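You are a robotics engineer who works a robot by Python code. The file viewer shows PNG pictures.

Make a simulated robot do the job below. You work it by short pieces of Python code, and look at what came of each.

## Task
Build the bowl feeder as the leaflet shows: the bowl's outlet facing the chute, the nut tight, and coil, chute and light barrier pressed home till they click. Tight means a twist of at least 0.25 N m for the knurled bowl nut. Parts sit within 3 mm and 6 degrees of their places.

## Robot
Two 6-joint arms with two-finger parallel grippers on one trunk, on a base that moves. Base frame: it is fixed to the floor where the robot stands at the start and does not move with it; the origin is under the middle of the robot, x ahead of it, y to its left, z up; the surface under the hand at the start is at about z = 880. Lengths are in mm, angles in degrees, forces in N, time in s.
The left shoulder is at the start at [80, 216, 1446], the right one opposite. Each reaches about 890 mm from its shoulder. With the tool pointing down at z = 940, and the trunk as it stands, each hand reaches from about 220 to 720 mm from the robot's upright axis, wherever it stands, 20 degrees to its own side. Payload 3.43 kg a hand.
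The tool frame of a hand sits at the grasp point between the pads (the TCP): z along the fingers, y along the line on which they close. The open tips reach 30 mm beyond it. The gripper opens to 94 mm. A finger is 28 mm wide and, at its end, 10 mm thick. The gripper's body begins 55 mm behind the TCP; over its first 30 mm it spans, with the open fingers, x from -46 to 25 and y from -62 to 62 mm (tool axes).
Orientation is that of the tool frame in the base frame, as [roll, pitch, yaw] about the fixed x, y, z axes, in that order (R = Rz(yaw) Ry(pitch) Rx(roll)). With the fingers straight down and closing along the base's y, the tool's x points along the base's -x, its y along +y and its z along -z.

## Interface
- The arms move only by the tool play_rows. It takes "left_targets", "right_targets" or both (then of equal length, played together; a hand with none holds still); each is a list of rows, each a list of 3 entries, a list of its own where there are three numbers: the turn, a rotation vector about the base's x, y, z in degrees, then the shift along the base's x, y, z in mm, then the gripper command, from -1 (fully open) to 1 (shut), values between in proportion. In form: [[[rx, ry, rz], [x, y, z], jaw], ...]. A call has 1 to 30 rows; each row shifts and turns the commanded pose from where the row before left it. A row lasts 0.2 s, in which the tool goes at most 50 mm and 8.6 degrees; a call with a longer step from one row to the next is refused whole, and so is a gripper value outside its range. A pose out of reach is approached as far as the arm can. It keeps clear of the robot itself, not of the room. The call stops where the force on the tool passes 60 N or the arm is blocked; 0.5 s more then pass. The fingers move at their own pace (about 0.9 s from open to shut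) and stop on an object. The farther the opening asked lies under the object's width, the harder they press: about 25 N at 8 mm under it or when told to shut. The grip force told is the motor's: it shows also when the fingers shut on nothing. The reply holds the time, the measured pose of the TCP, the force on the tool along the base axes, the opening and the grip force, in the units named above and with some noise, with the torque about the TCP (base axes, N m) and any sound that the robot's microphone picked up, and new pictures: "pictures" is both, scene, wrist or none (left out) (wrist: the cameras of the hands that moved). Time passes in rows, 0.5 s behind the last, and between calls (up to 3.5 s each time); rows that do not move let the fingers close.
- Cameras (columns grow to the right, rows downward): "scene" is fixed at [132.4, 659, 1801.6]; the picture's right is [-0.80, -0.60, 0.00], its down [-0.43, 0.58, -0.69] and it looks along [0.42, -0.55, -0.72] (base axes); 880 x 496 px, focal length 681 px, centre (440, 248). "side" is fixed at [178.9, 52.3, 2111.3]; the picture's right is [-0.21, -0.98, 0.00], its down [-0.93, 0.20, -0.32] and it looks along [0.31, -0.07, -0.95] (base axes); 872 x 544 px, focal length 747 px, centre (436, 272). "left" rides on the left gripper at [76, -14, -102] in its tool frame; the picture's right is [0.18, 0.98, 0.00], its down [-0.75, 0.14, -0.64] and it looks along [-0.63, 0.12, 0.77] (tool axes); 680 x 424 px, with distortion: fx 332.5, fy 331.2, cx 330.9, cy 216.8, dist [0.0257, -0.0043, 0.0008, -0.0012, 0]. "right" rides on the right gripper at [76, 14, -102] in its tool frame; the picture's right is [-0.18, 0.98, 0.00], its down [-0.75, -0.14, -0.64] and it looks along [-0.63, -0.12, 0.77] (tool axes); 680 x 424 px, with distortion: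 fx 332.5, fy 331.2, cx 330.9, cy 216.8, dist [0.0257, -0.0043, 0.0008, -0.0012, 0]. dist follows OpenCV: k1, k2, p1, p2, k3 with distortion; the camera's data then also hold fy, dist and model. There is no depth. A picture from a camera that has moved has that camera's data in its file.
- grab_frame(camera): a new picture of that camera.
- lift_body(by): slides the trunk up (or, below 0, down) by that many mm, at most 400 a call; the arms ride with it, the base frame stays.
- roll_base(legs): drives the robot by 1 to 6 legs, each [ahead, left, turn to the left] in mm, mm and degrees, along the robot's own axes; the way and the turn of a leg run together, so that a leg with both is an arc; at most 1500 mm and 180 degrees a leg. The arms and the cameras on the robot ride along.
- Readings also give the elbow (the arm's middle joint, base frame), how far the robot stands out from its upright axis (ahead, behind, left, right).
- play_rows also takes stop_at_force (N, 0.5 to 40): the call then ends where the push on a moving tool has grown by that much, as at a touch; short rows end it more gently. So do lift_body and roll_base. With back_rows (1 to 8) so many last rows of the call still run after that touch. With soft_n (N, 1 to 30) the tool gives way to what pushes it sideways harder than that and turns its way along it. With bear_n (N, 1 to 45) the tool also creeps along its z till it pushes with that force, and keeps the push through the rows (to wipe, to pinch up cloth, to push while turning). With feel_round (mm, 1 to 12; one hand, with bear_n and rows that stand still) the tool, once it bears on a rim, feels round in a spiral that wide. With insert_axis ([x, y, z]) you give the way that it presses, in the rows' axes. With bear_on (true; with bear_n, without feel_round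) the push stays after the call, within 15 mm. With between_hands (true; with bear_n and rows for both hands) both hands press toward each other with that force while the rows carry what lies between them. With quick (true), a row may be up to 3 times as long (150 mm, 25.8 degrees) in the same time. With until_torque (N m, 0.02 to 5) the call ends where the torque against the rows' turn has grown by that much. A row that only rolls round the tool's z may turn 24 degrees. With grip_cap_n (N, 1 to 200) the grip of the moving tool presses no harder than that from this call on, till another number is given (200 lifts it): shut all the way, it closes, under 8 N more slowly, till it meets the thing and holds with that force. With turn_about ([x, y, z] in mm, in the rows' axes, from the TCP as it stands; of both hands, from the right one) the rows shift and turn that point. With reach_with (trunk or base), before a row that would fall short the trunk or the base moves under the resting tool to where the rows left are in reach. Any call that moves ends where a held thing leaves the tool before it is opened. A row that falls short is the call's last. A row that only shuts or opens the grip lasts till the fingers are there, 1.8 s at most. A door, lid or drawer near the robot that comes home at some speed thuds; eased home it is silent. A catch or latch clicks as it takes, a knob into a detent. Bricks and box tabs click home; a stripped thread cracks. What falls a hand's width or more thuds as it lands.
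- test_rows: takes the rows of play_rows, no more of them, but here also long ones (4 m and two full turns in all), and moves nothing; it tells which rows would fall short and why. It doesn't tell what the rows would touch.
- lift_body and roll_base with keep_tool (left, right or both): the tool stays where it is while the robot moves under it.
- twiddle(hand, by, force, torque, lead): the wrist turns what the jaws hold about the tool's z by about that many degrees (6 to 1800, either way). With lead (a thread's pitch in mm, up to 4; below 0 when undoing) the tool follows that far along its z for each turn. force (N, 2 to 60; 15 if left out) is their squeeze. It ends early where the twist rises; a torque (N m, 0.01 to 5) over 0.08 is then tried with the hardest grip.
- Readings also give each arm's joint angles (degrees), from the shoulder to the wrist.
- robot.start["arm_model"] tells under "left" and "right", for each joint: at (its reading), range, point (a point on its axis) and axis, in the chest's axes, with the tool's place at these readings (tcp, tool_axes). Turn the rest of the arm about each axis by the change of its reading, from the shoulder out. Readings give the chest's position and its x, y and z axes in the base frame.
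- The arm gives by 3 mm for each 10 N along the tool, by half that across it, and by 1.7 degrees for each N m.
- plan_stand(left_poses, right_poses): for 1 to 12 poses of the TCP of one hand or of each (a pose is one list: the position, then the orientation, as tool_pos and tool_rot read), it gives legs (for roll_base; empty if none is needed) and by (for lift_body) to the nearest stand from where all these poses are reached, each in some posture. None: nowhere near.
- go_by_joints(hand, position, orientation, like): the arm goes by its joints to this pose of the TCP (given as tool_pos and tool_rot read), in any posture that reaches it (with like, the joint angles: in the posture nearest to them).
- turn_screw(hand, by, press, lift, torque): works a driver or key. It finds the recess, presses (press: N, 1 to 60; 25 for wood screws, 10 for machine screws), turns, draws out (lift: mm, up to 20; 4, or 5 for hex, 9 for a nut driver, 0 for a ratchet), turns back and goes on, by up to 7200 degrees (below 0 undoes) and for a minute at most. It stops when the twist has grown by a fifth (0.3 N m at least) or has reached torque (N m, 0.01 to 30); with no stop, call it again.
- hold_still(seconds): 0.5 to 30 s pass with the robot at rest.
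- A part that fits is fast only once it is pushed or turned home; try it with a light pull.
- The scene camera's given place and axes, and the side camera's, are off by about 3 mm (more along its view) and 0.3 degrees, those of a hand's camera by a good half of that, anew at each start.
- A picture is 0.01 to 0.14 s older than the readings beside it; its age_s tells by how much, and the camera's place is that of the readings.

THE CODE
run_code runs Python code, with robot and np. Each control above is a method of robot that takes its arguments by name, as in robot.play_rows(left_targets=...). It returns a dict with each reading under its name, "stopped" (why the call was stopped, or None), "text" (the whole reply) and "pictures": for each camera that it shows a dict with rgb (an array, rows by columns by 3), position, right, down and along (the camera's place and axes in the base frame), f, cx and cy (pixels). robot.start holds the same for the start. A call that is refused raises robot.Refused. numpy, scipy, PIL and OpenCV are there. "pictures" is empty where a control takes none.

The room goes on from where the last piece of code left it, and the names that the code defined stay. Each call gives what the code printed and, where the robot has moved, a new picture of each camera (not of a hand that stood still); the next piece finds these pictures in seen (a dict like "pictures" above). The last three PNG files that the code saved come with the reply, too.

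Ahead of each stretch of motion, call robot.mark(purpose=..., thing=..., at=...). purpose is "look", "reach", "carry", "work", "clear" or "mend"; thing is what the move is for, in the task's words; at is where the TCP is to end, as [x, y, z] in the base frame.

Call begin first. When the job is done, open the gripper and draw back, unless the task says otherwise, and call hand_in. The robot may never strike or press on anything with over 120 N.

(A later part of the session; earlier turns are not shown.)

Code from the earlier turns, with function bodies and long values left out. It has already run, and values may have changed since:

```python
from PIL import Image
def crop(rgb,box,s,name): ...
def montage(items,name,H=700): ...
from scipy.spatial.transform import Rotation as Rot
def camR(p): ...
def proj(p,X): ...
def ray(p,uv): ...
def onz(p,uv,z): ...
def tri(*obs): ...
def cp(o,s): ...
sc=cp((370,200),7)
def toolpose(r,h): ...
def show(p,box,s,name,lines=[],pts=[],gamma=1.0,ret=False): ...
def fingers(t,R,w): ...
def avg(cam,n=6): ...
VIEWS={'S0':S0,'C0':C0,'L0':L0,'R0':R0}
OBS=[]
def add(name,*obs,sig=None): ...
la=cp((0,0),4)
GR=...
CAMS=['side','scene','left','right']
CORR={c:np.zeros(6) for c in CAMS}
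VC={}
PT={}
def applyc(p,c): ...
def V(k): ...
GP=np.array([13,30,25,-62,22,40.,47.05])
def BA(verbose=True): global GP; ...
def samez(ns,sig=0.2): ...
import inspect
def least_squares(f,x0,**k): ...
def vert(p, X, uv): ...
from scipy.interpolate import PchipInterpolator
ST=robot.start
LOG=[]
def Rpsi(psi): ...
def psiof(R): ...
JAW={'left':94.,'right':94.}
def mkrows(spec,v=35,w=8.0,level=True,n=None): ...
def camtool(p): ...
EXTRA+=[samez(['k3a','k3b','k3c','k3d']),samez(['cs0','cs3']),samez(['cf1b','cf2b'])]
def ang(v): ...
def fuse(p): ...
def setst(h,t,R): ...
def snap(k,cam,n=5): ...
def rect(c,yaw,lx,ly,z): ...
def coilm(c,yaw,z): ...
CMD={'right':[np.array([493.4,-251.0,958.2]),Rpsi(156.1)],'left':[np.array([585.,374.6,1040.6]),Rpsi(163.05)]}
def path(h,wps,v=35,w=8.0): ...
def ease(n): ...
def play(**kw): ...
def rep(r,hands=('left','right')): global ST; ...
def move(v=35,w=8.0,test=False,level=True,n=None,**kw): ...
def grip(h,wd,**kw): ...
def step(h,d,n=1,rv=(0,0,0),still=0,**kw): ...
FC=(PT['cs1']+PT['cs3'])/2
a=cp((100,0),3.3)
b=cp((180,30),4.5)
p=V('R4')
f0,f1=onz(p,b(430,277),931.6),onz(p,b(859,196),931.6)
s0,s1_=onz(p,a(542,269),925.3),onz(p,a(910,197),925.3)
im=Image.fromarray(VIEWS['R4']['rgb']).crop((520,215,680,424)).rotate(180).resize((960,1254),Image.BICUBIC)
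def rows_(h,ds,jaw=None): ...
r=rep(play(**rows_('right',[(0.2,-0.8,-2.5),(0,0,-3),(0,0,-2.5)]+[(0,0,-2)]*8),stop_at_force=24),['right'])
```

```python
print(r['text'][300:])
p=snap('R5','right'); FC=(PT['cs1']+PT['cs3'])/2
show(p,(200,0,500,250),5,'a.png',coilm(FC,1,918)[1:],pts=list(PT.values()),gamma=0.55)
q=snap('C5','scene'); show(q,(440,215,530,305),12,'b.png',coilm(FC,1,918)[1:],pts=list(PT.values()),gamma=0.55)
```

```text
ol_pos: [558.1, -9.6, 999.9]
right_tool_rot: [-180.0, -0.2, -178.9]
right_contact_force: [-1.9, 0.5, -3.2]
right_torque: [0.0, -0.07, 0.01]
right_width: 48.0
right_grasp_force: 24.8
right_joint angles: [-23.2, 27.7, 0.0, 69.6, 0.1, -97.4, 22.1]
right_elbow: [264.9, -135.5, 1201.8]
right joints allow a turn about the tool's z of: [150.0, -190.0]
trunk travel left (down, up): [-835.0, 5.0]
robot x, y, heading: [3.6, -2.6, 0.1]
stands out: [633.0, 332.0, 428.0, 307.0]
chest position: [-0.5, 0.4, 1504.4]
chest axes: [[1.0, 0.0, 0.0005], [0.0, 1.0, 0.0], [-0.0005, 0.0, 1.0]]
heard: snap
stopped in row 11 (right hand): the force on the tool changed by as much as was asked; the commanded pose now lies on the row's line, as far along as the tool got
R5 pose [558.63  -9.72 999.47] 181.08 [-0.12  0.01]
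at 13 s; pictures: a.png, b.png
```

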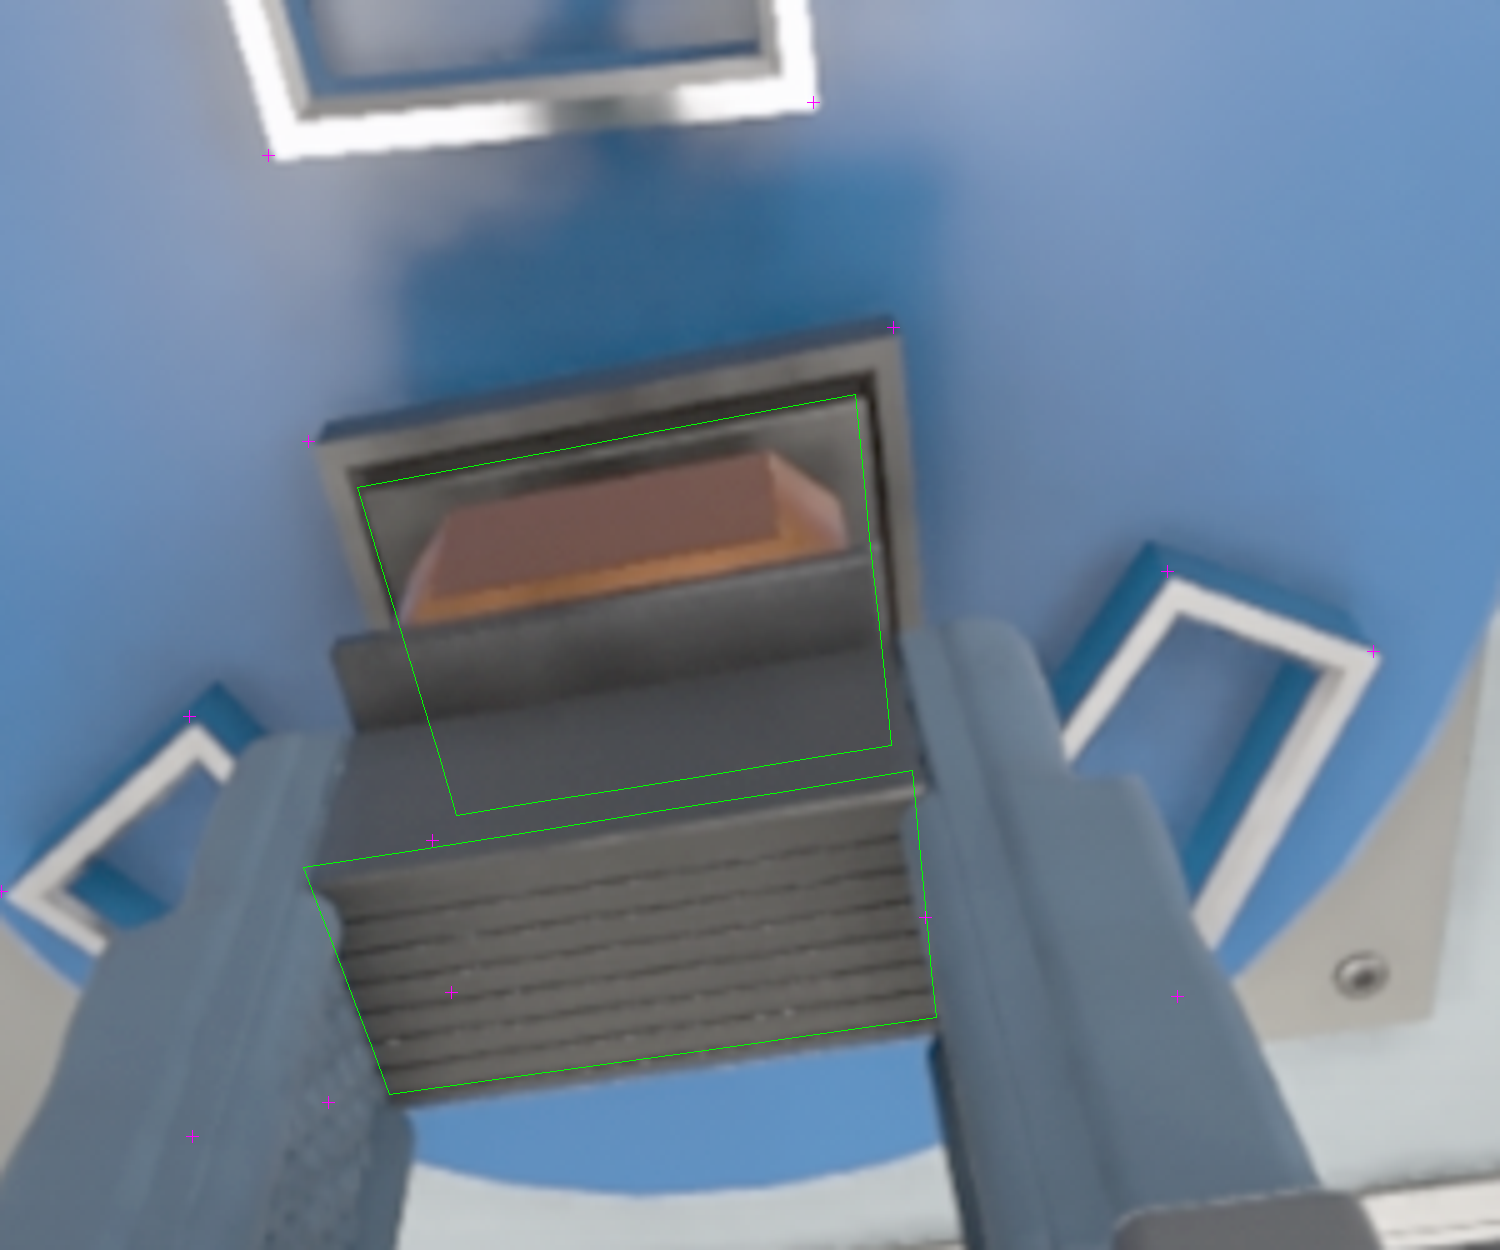

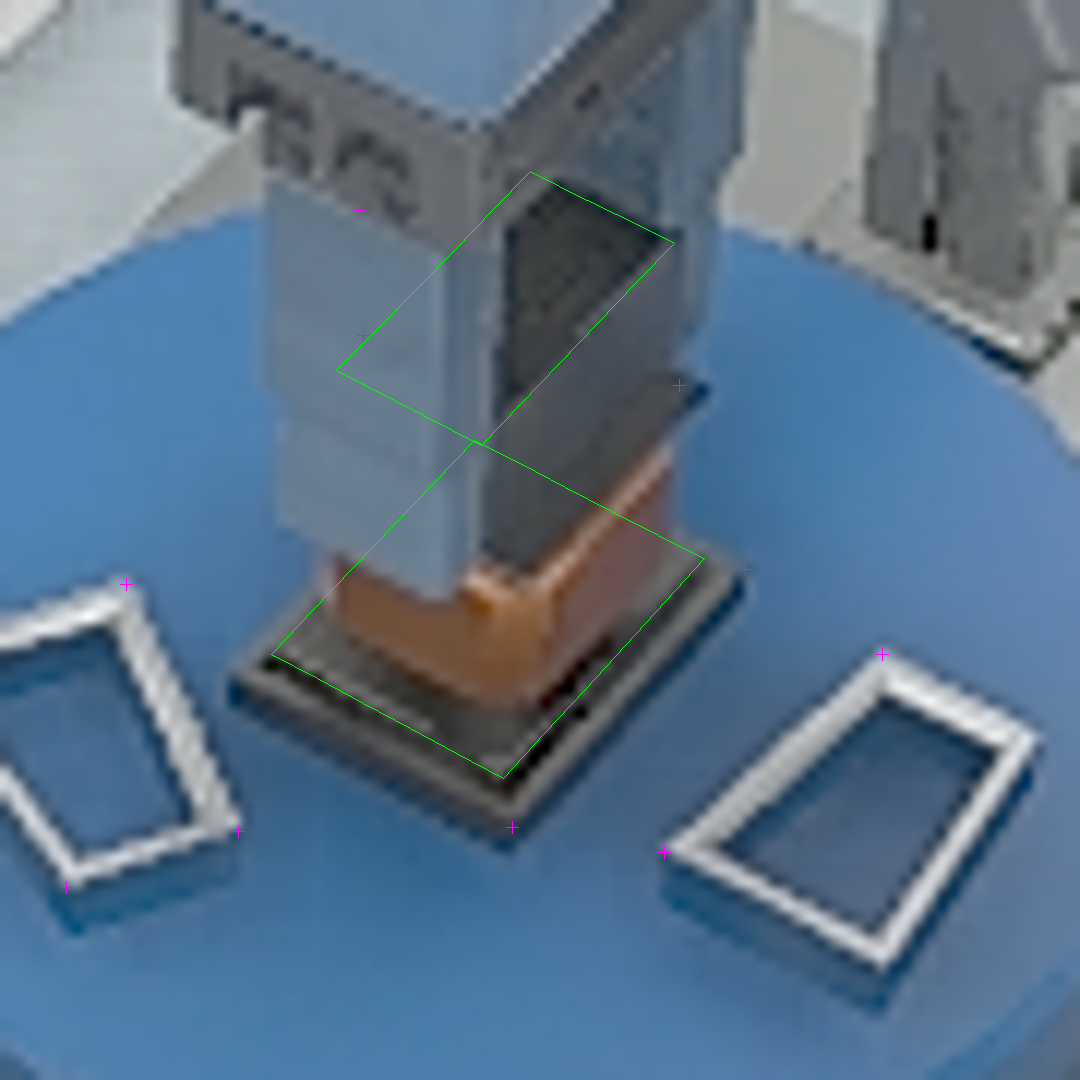

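```python
r=step('right',(0,0,4),n=3,still=2,stop_at_force=12)
p=snap('R6','right')
show(p,(200,0,500,250),4,'a.png',coilm(FC,1,918)[1:],pts=list(PT.values()),gamma=0.55)
```

```text
t 13.9 stopped None {'left_mean force': [0.44, 0.21, -0.36], 'right_mean force': [-1.29, 3.58, -6.38]} chest [0.9, 0.4, 1504.0]
  right [558.1  -9.6 999.9] psi 181.1 tilt [-0.2 -0. ] dev [ 0.  0. -4.] F [-1.9, 3.6, -5.5] T [0.03, -0.07, 0.0] w 48.0 g 25.0
R6 pose [558.58  -9.72 999.47] 181.08 [-0.12  0.01]
at 14 s; pictures: scene, side, a.png
```

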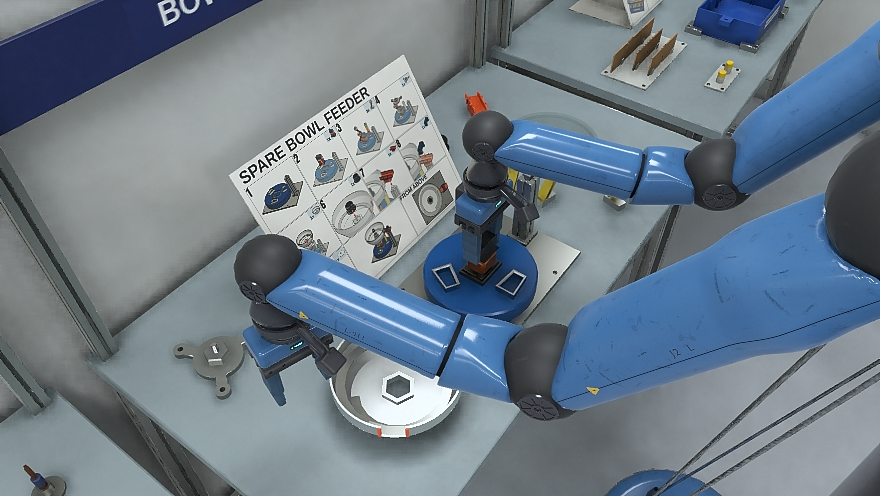

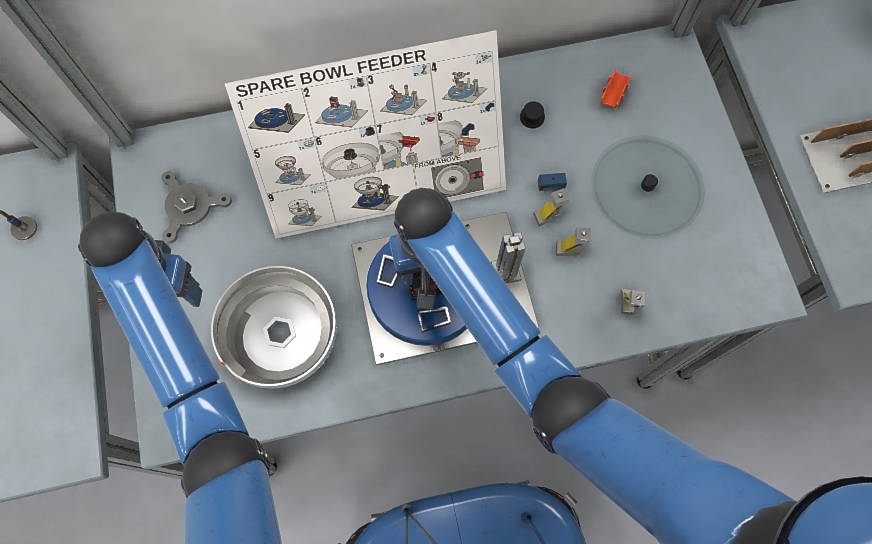

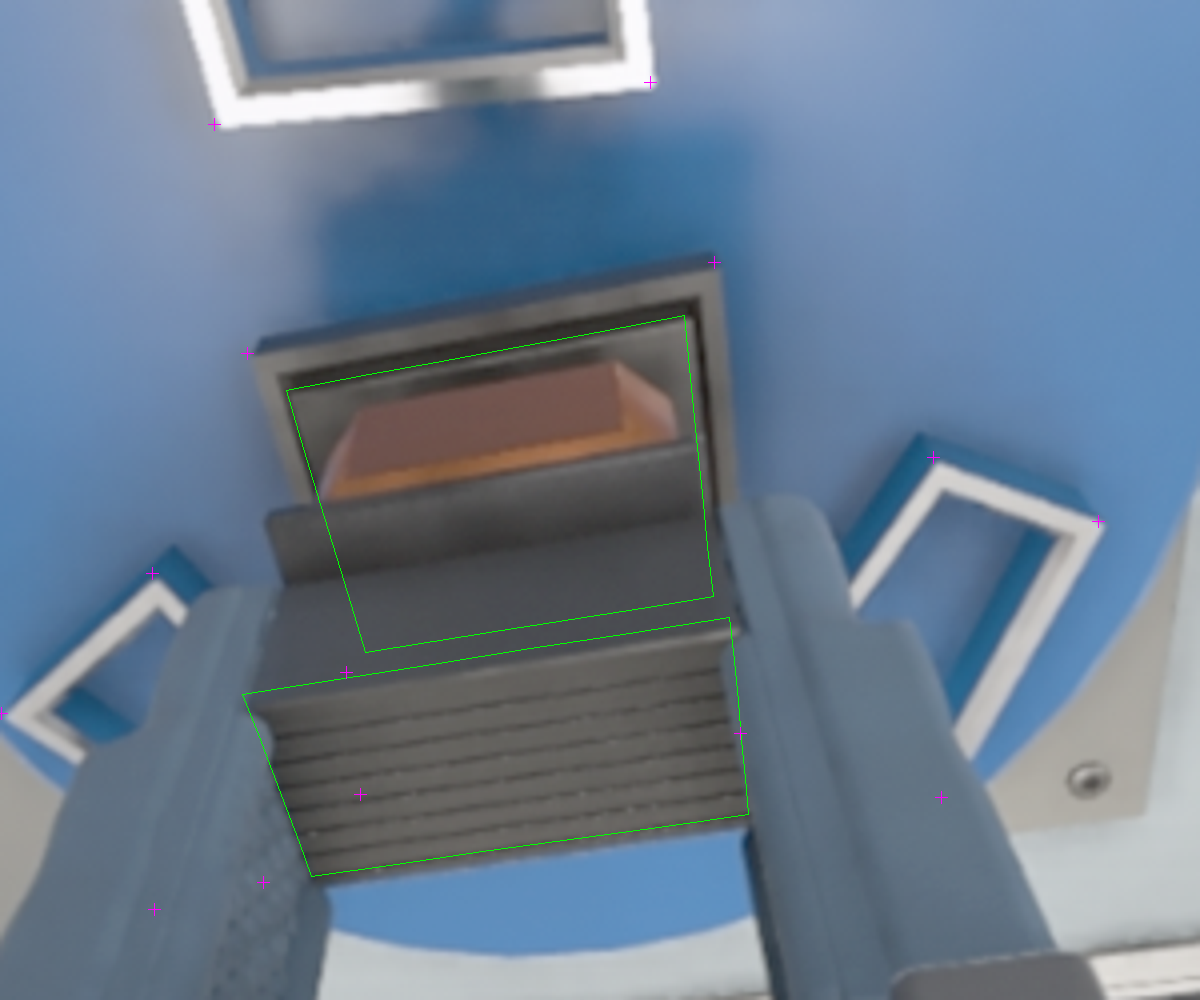

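```python
r=step('right',(0,0,4),n=2,still=2,stop_at_force=8)
```

```text
t 15.2 stopped stopped in row 4 (right hand): the force on the tool changed by as much as was asked; the commanded pose now lies on the row's line, as far along as the tool got {'left_mean force': [-0.03, 0.17, 1.03], 'right_mean force': [-0.91, 4.56, -16.23], 'stopped in row 4 (right hand)': "the force on the tool changed by as much as was asked; the commanded pose now lies on the row's line, as far along as the tool got"} chest [2.0, 0.5, 1503.6]
  right [558.1  -9.6 999.9] psi 181.1 tilt [-0.2 -0. ] dev [0. 0. 0.] F [1.9, 1.3, -7.5] T [-0.04, -0.09, -0.01] w 48.0 g 24.8
at 15 s; pictures: scene, side
```

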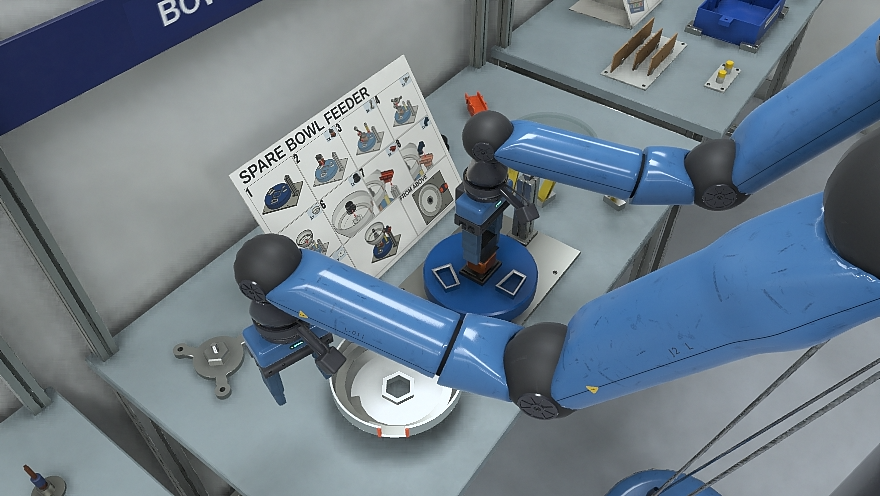

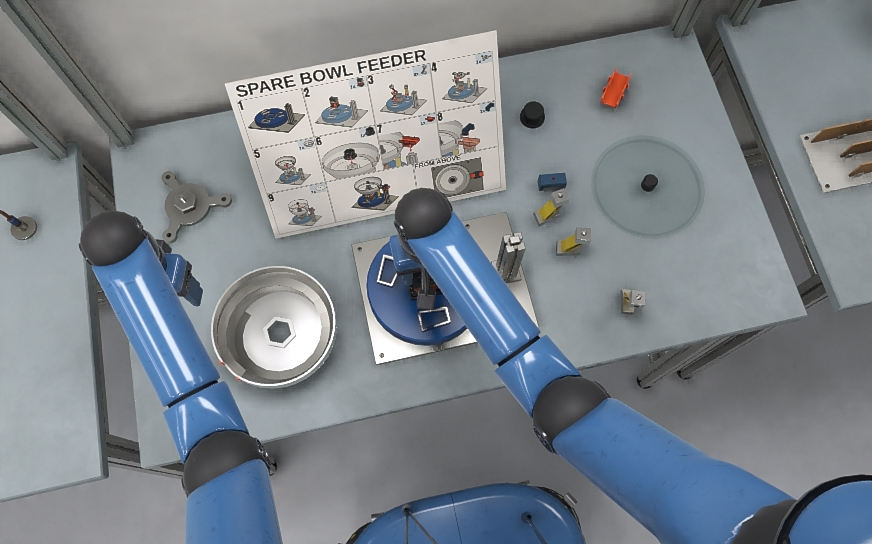

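```python
CMD['right']=[np.array([558.8,-10.9,998.6]),Rpsi(181.0)]
hA=np.mean([PT['hA%d'%i] for i in(1,2,3,4)],0); dA=ang(PT['hA1']+PT['hA4']-PT['hA2']-PT['hA3']); print(hA,dA,ang(PT['hA4']+PT['hA3']-PT['hA2']-PT['hA1'])+90,PT['pinA'])
robot.mark(purpose='clear',thing='coil',at=[558,-11,1035])
grip('right',62)
robot.mark(purpose='reach',thing='first leaf spring',at=[hA[0],hA[1],971.5])
move(right=[((557,-12,1030),181,62),((490,-130,1040),173,52),((455,-310,1030),162,44),((hA[0],hA[1],1000),160.1,44),((hA[0],hA[1],971.5),160.1,44)],v=35)
p=snap('R7','right')
def springm(hc,d,z):
    a=np.radians(d); ex=np.array([np.cos(a),np.sin(a),0]); ey=np.array([-ex[1],ex[0],0]); o=np.array([hc[0],hc[1],z]); f=o-13.85*ex
    ft=np.array([f+20*ex+8.7*ey,f+20*ex-8.7*ey,f-20*ex-12.8*ey,f-20*ex+12.8*ey,f+20*ex+8.7*ey])
    return [ft,ft+[0,0,12.8],rect(o,d,23.5,21.7,z+77),[o+[0,0,77],o+[0,0,85.8]]]
show(p,(200,30,480,290),5,'a.png',springm(hA,160.1,880),gamma=0.8)
```

```text
[ 452.18 -338.94  957.22] 160.2436209066266 160.34552563491104 [ 452.33 -338.72  966.03]
t 16.1 stopped None {'left_mean force': [-0.04, 0.04, 0.02], 'right_mean force': [1.11, 0.47, -1.54]} chest [0.6, -0.7, 1503.8]
  right [557.4 -11.  998.6] psi 181.1 tilt [-0.2 -0. ] dev [-1.4 -0.1  0. ] F [0.6, 0.4, 0.3] T [-0.07, 0.01, 0.04] w 62.1 g 0.1
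t 19.4 stopped None {} chest [0.2, -1.1, 1503.8]
  right [ 450.4 -338.5  972.2] psi 160.3 tilt [ 0.15 -0.16] dev [-1.78  0.44  0.7 ] F [0.2, 0.1, 1.5] T [-0.01, -0.03, 0.0] w 43.1 g 0.0
R7 pose [ 450.26 -339.03  971.67] 160.31 [ 0.09 -0.16]
at 19 s; pictures: scene, right, side, a.png
```

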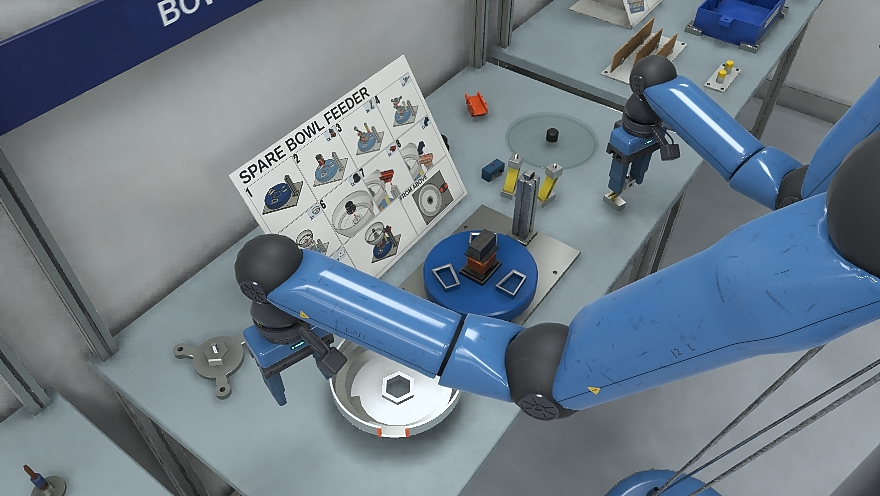

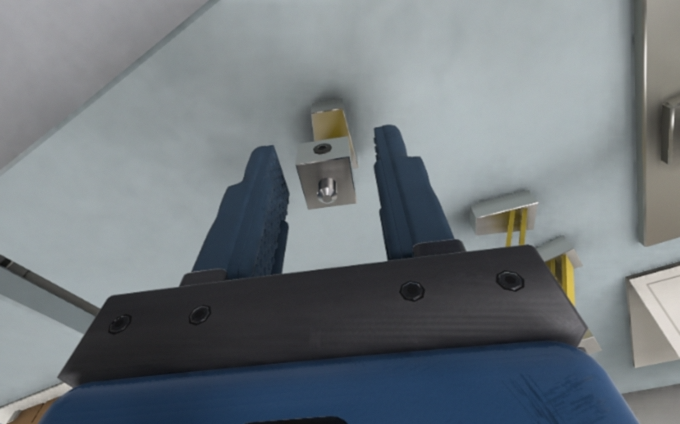

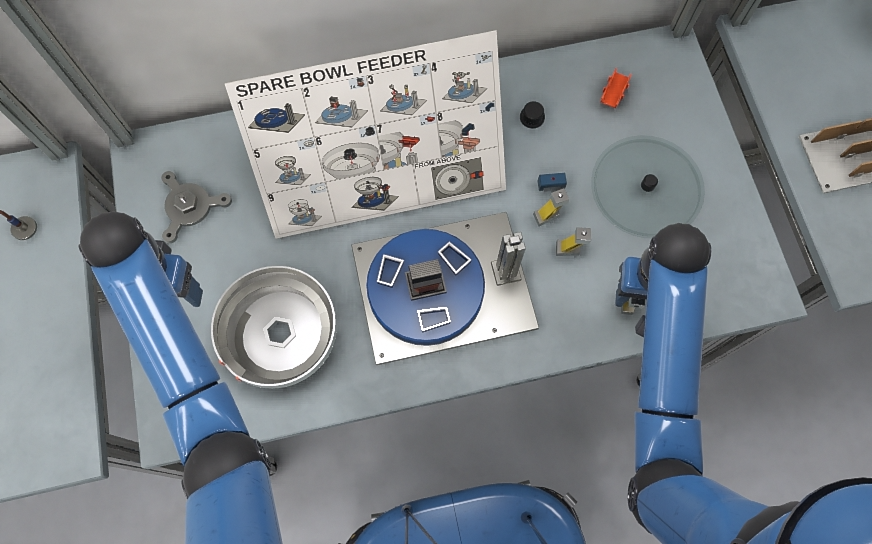

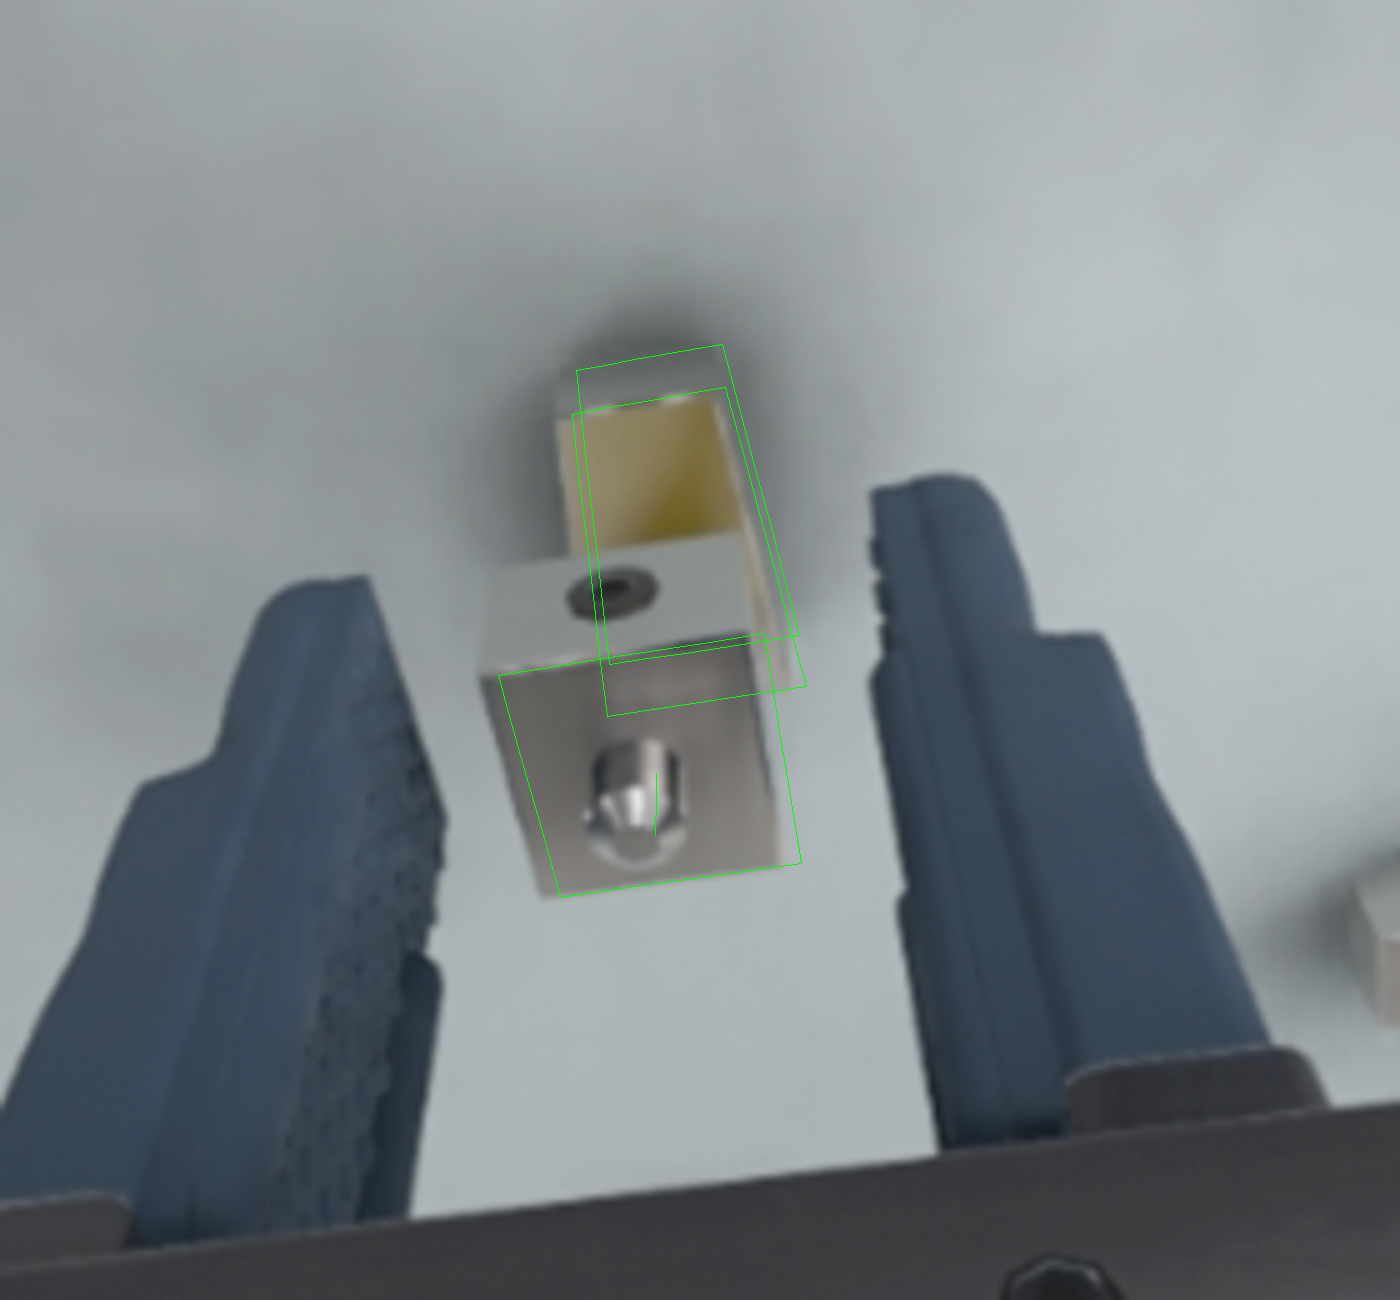

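```python
def gripshift(h,d=(0,0,0),rz=0,wd=0,**kw):
    j=1-wd/47
    return rep(play(**{h+'_targets':[[[0,0,float(rz)],[float(x) for x in d],j]]+[[[0,0,0],[0,0,0],j]]*2},**kw),[h])
def TV(k):
    p=dict(V('RT' if VIEWS[k]['cam']=='right' else 'LT')); p['rgb']=VIEWS[k]['rgb']; return p
a=cp((200,30),5); T=TV('R7')
print(np.mean([onz(T,a(*u),14.5) for u in [(478,676),(748,634),(782,866),(541,899)]],0))
gripshift('right',(-0.25,-0.7,0))
snap('R8','right')
def flip(Ls): return [np.array(L)*[1,-1,-1] for L in Ls]
show(TV('R8'),(200,30,480,290),5,'a.png',flip(springm((-1.3,0),0,-91.5)),gamma=0.8)
print(ST['right_width'])
```

```text
[-1.47 -0.8  14.5 ]
t 20.8 stopped None {'left_mean force': [-0.06, 0.05, 0.44], 'right_mean force': [0.25, -0.17, -0.35]} chest [0.4, -1.1, 1503.8]
  right [ 448.7 -340.3  971.9] psi 160.3 tilt [ 0.06 -0.13] dev [-3.23 -0.66  0.4 ] F [-0.2, -0.4, 0.6] T [-0.01, 0.04, -0.02] w 21.3 g 25.0
R8 pose [ 449.01 -339.56  972.42] 160.35 [ 0.11 -0.1 ]
21.3
at 21 s; pictures: scene, right, side, a.png
```

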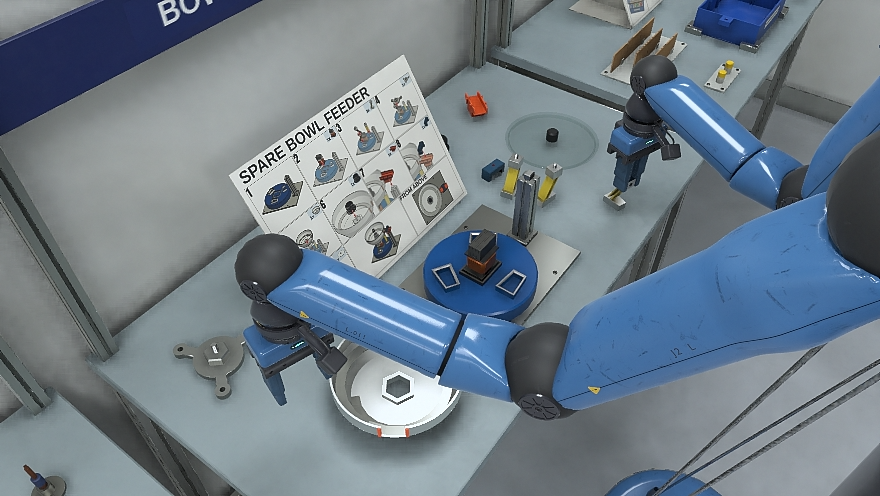

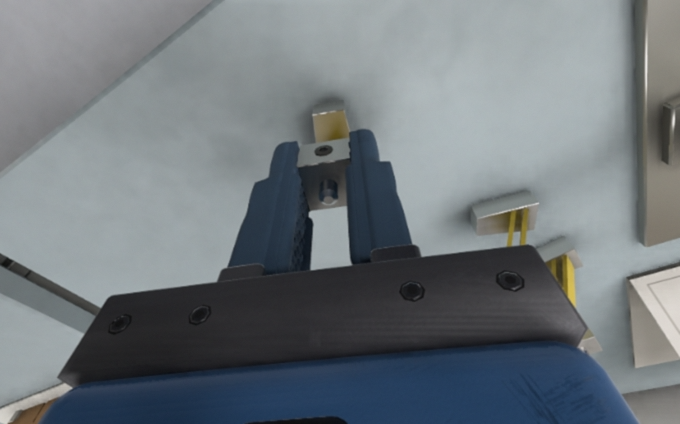

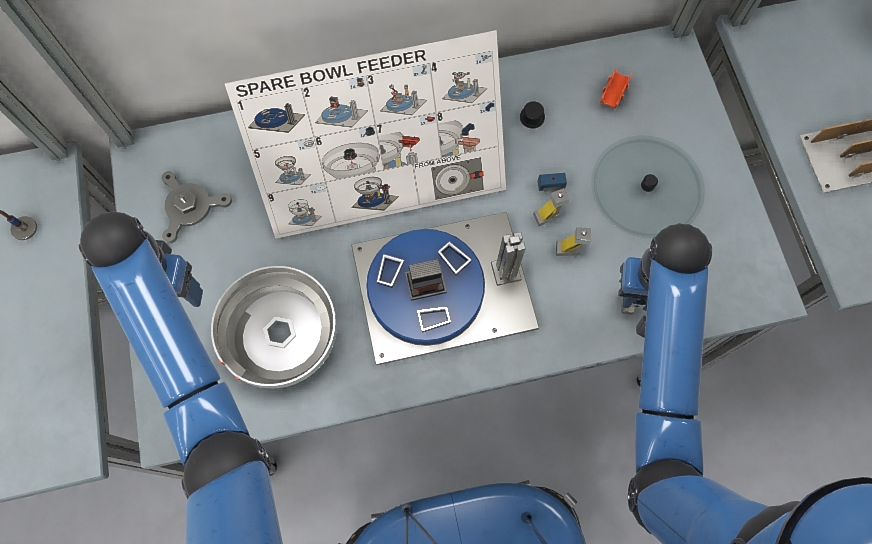

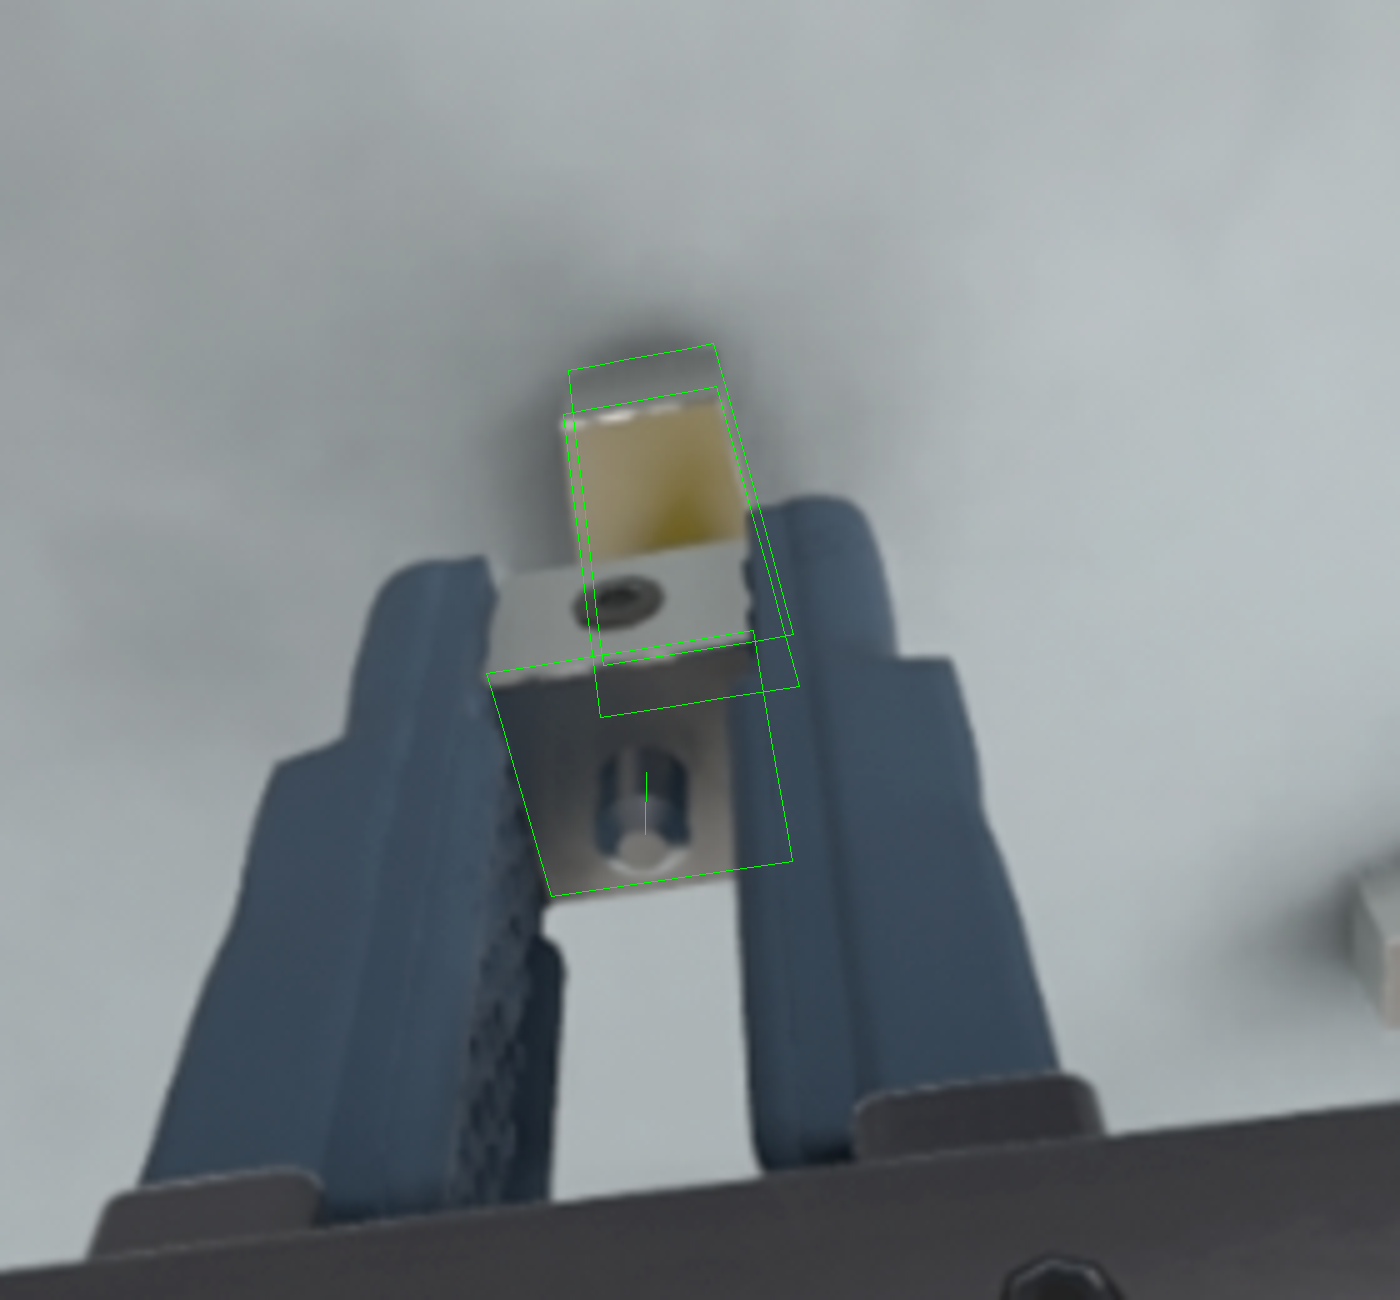

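```python
CMD['right'][0]+=[-2,0,0.3]
def dv(a): return np.array([np.cos(np.radians(a)),np.sin(np.radians(a)),0])
k3=np.mean([PT['k3'+x] for x in 'abcd'],0); k2=np.mean([PT['k2'+x] for x in 'abcd'],0); print(k3,k2,np.linalg.norm((k3-FC)[:2]),np.linalg.norm((k2-FC)[:2]),ang(k3-FC),ang(k2-FC))
tg=k3+(13.85+2.4)*dv(151.1); print(tg)
robot.mark(purpose='carry',thing='first leaf spring',at=[tg[0],tg[1],1010])
move(right=[((451,-334,1005),160),((465,-170,1040),157),((476,-10,1041),154),((520,62,1039),152),((tg[0],tg[1],1026),151.1)],v=35)
p=snap('R9','right')
show(p,(120,0,480,260),4.5,'a.png',pts=list(PT.values()),gamma=0.8)
```

```text
[589.93  45.54 928.95] [591.45 -66.09 928.98] 64.29789201374263 64.23332797135095 61.094901419750094 -59.50272503606467
[575.71  53.4  928.95]
t 24.7 stopped None {} chest [0.4, -0.6, 1503.8]
  right [ 573.9   52.1 1025.8] psi 151.4 tilt [0.14 0.04] dev [-1.81 -1.3  -0.2 ] F [0.8, -0.5, -1.7] T [0.01, -0.01, -0.02] w 21.3 g 25.1
R9 pose [ 574.32   53.33 1025.67] 151.4 [0.08 0.07]
at 25 s; pictures: scene, right, side, a.png
```

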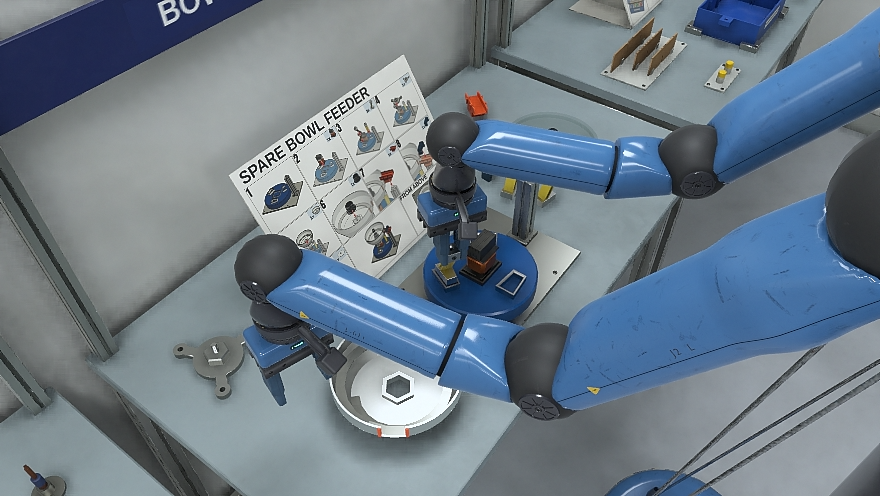

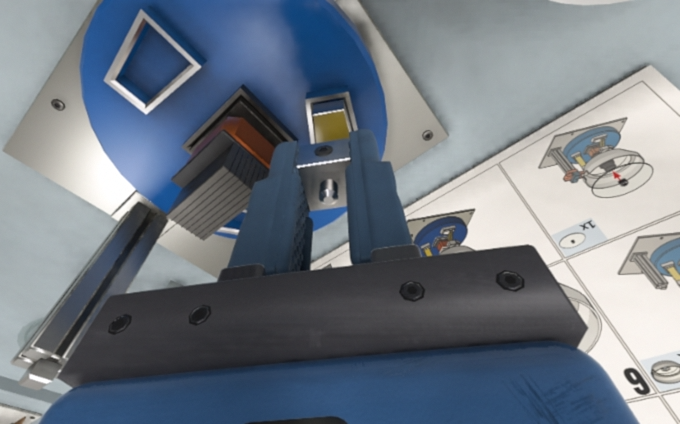

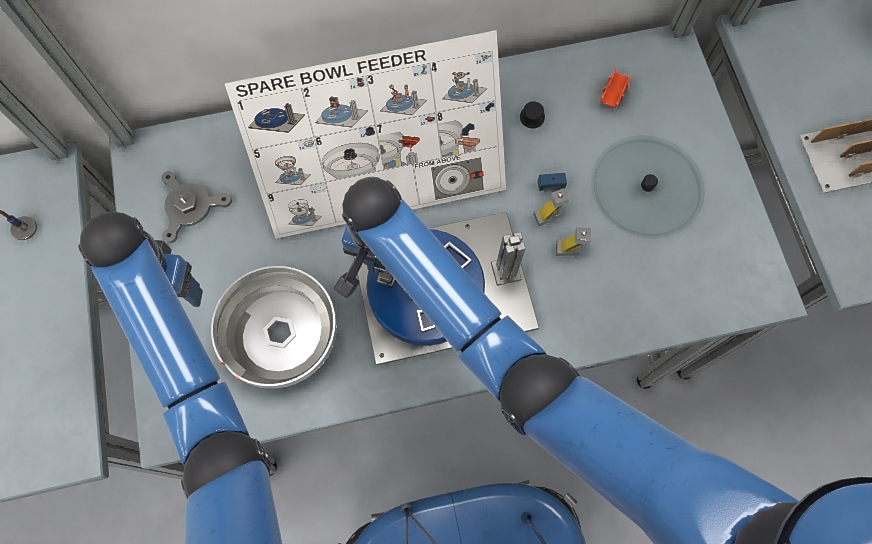

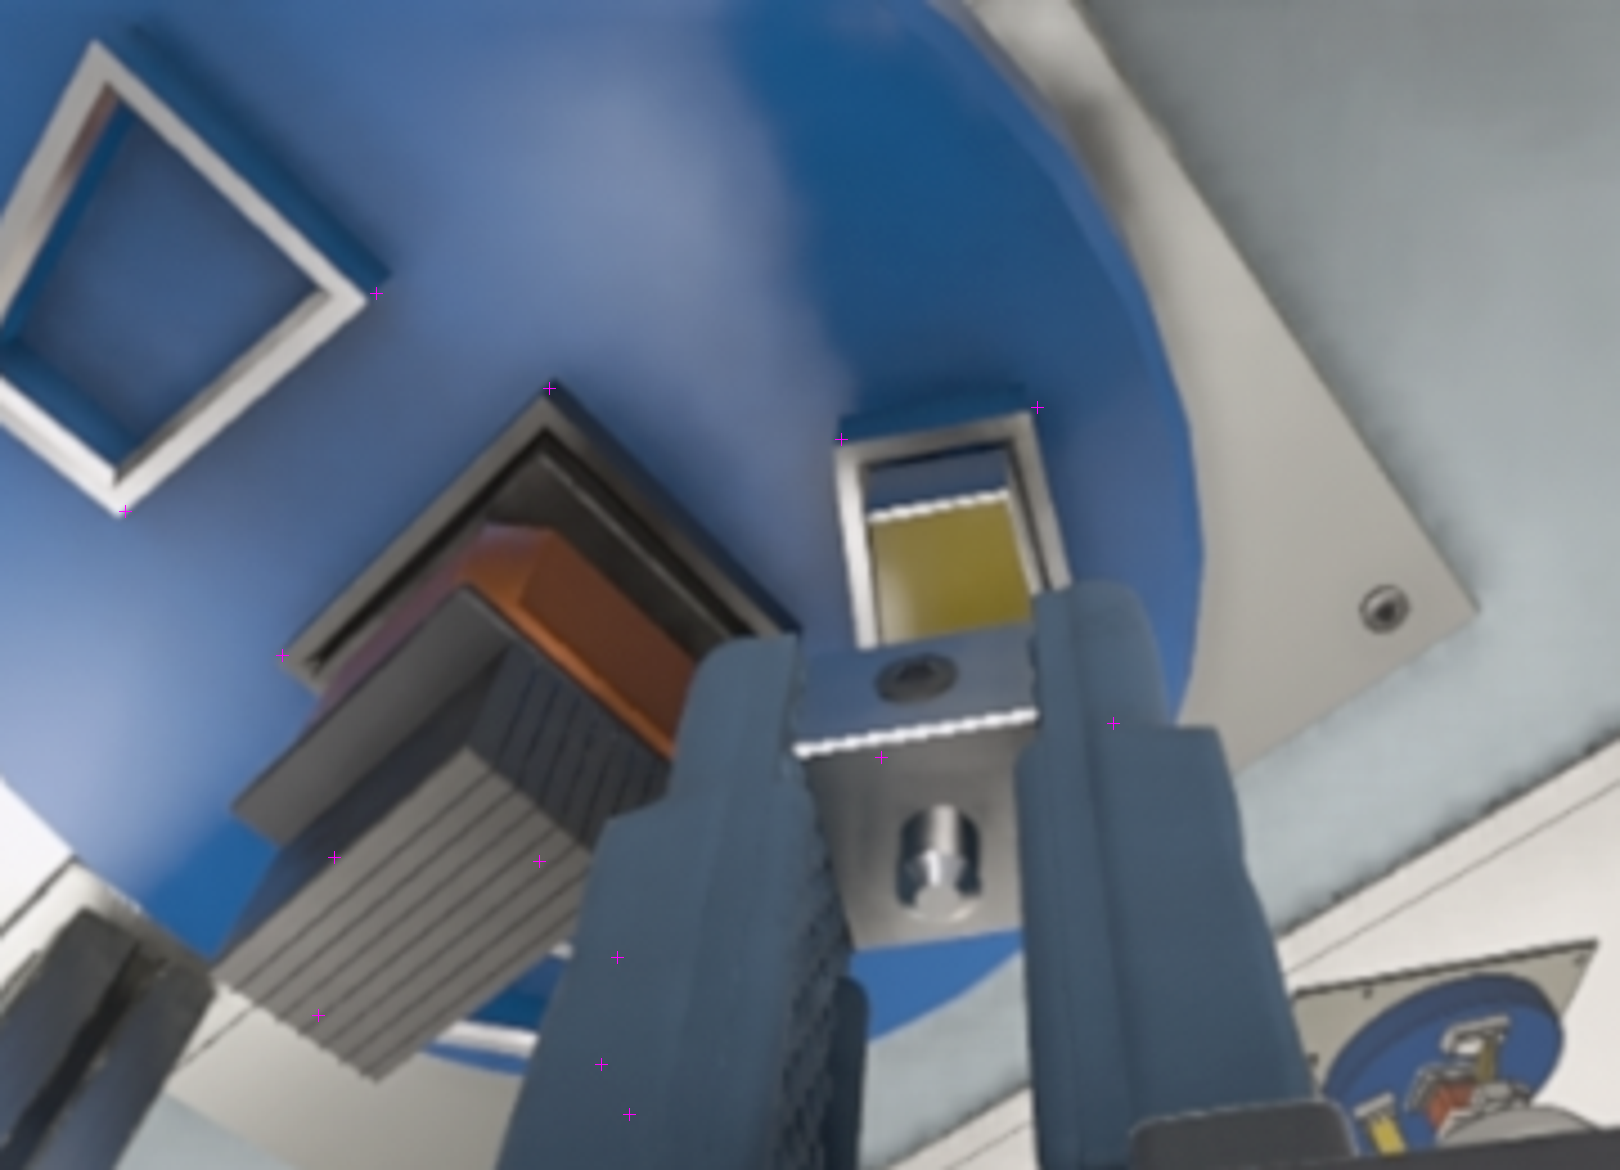

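```python
src=inspect.getsource(BA) if False else None
def BA(verbose=True):
    global GP
    names=sorted({o[0] for o in OBS}); hv=sorted({o[1] for o in OBS if VIEWS[o[1]]['cam'] in('left','right')})
    for n in names:
        if n not in PT: PT[n]=tri(*[(V(o[1]),o[2]) for o in OBS if o[0]==n])[0]
    byv={}
    for o in OBS: byv.setdefault(o[1],[]).append(o)
    idx={n:i for i,n in enumerate(names)}
    pre={v:(np.array([idx[o[0]] for o in os]),np.array([o[2] for o in os]),np.array([o[3] for o in os])[:,None]) for v,os in byv.items()}
    x0=np.concatenate([CORR[c] for c in CAMS]+[VC.get(v,np.zeros(6)) for v in hv]+[GP]+[PT[n] for n in names])
    def un(x):
        cc={c:x[6*i:6*i+6] for i,c in enumerate(CAMS)}; o=24
        vc={v:x[o+6*i:o+6*i+6] for i,v in enumerate(hv)}; o+=6*len(hv)
        return cc,vc,x[o:o+7],x[o+7:].reshape(-1,3)
    gg=cp((80,90),3.4)
    def f(x):
        cc,vc,gp,X=un(x); r=[]
        for v,(ii,uv,sg) in pre.items():
            p=applyc(VIEWS[v],cc[VIEWS[v]['cam']]+vc.get(v,0)); r.append(((proj(p,X[ii])-uv)/sg).ravel())
        a,zt,xs,zs,y1,y2,w=gp
        for v,d in GR.items():
            p=applyc(VIEWS[v],cc[VIEWS[v]['cam']])
            r.append(((proj(p,[(a,-w,zt),(-a,-w,zt),(a,w,zt),(-a,w,zt)])-np.array([gg(*u) for u in d['tip']]))/0.7).ravel())
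            r.append(((proj(p,[(xs,y,zs) for y in(-y2,-y1,y1,y2)])-np.array([gg(*u) for u in d['scr']]))/0.5).ravel())
        r.append([(zt-30)/0.7,(xs-25)/3,(w-47.05)/0.3])
        for c in CAMS: r.append(cc[c]/(np.array([3,3,5,.3,.3,.3]) if c in('side','scene') else np.array([1.5,1.5,2,.17,.17,.17])))
        for v in hv: r.append(vc[v]/np.array([.7,.7,.7,.08,.08,.08]))
        D={n:X[i] for n,i in idx.items()}
        for e in EXTRA: r.append(np.atleast_1d(e(D)))
        return np.concatenate(r)
    s=least_squares(f,x0)
    cc,vc,GP,X=un(s.x); CORR.update(cc); VC.update(vc)
    for n,i in idx.items(): PT[n]=X[i]
    if verbose:
        print({c:CORR[c] for c in CAMS},'cost',s.cost)
        for o in OBS:
            e=proj(V(o[1]),PT[o[0]])[0]-o[2]
            if np.linalg.norm(e)>2.5*o[3]: print('  res',o[0],o[1],e)
def truepose(k):
    p=V(k); T=TV(k); R=camR(p).T@camR(T); return p['position']-R@T['position'],R
a=cp((120,0),4.5); b=cp((200,0),5); c=cp((410,140),7)
for n_,u in dict(cs0=(279,659),cs3=(544,395),k1a=(119,520),k1b=(369,300),k3b=(834,447),k3c=(1031,412)).items(): add(n_,('R9',a(*u)))
add('k1c',('R9',a(96,38)),('S0',sc(364,920)),('C2',c(727,1090)))
add('k1d',('S0',sc(566,851)),('C2',c(818,955)))
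add('scr2',('R9',a(1385,609)),('L0',la(1241,953)),('L1',cp((60,0),5.5)(1390,1100)),('R4',cp((100,0),3.3)(1210,617)),('R5',b(1360,976)))
for n_,u in dict(cs0=(314,445),cs3=(902,334),k1a=(273,163),k1b=(820,108),k2a=(6,897),k2b=(196,721),k3b=(1173,576),k3c=(1381,656)).items(): add(n_,('R5',b(*u)))
EXTRA.append(samez(['k1a','k1c','k1d']))
BA(); p=V('R9'); t,R=truepose('R9'); print(t,psiof(R),truepose('R5')[0])
f0,f1=onz(p,a(867,518),t[2]-92+12.8),onz(p,a(1010,494),t[2]-92+12.8); s0,s1_=PT['k3b'],PT['k3c']
d=(s0+s1_)/2-4.6*dv(151.1)-(f0+f1)/2; print(d,np.linalg.norm(f1-f0),ang(f1-f0),ang(s1_-s0))
print('coil top',[vert(p,X,a(*u)) for X,u in [(FC+[-12.4,23.8,0],(467,746)),(FC+[-11.6,-24.2,0],(212,977)),(FC+[12.4,-23.8,0],(377,1082))]])
KC={i:np.mean([PT['k%d'%i+x] for x in 'abcd'],0) for i in(1,2,3)}; FC=np.mean(list(KC.values()),0); print(KC,FC,[ang(k-FC) for k in KC.values()])
```

```text
{'side': array([ 1.25,  0.14,  0.36,  0.03, -0.04, -0.06]), 'scene': array([-0.63,  1.69,  3.12, -0.16, -0.31, -0.01]), 'left': array([-0.74, -1.33, -1.48, -0.01, -0.03,  0.04]), 'right': array([ 1.89, -1.19, -0.37, -0.04, -0.1 , -0.15])} cost 60.998960424988994
  res k2c S0 [1.21 0.85]
  res k2c L0 [0.99 1.14]
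[ 574.37   54.1  1025.44] 151.3880715176898 [558.3  -10.22 999.14]
[  0.77  -0.68 -16.75] 18.11973535491143 60.712895315568275 60.16524796435234
coil top [(np.float64(991.1), np.float64(0.34)), (np.float64(991.55), np.float64(1.14)), (np.float64(991.05), np.float64(0.69))]
{1: array([494.62, -11.87, 929.39]), 2: array([591.25, -65.92, 929.47]), 3: array([589.69,  45.51, 929.48])} [558.52 -10.76 929.45] [np.float64(-179.000643186704), np.float64(-59.318210361310946), np.float64(61.01652512091467)]
at 25 s; pictures: none, as the robot has not moved
```

```python
r=rep(play(**rows_('right',[(0.8,-0.7,-1.5,-0.4),(0,0,-2.5)]+[(0,0,-3)]*3+[(0,0,-2)]*4),stop_at_force=7),['right'])
p=snap('R10','right')
show(p,(120,0,480,260),4.5,'a.png',springm(KC[3]+13.85*dv(151),151,919.5)[1:],pts=list(PT.values()),gamma=0.8)
```

```text
t 26.1 stopped stopped in row 5 (right hand): the force on the tool changed by as much as was asked; the commanded pose now lies on the row's line, as far along as the tool got {'stopped in row 5 (right hand)': "the force on the tool changed by as much as was asked; the commanded pose now lies on the row's line, as far along as the tool got"} chest [0.8, -0.8, 1503.7]
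  right [ 576.6   53.7 1020.3] psi 150.9 tilt [-0.28 -0.3 ] dev [0. 0. 0.] F [-1.1, -1.4, -3.2] T [-0.07, 0.12, 0.02] w 21.3 g 25.2
R10 pose [ 576.91   53.62 1019.82] 150.93 [-0.33 -0.23]
at 26 s; pictures: scene, right, side, a.png
```

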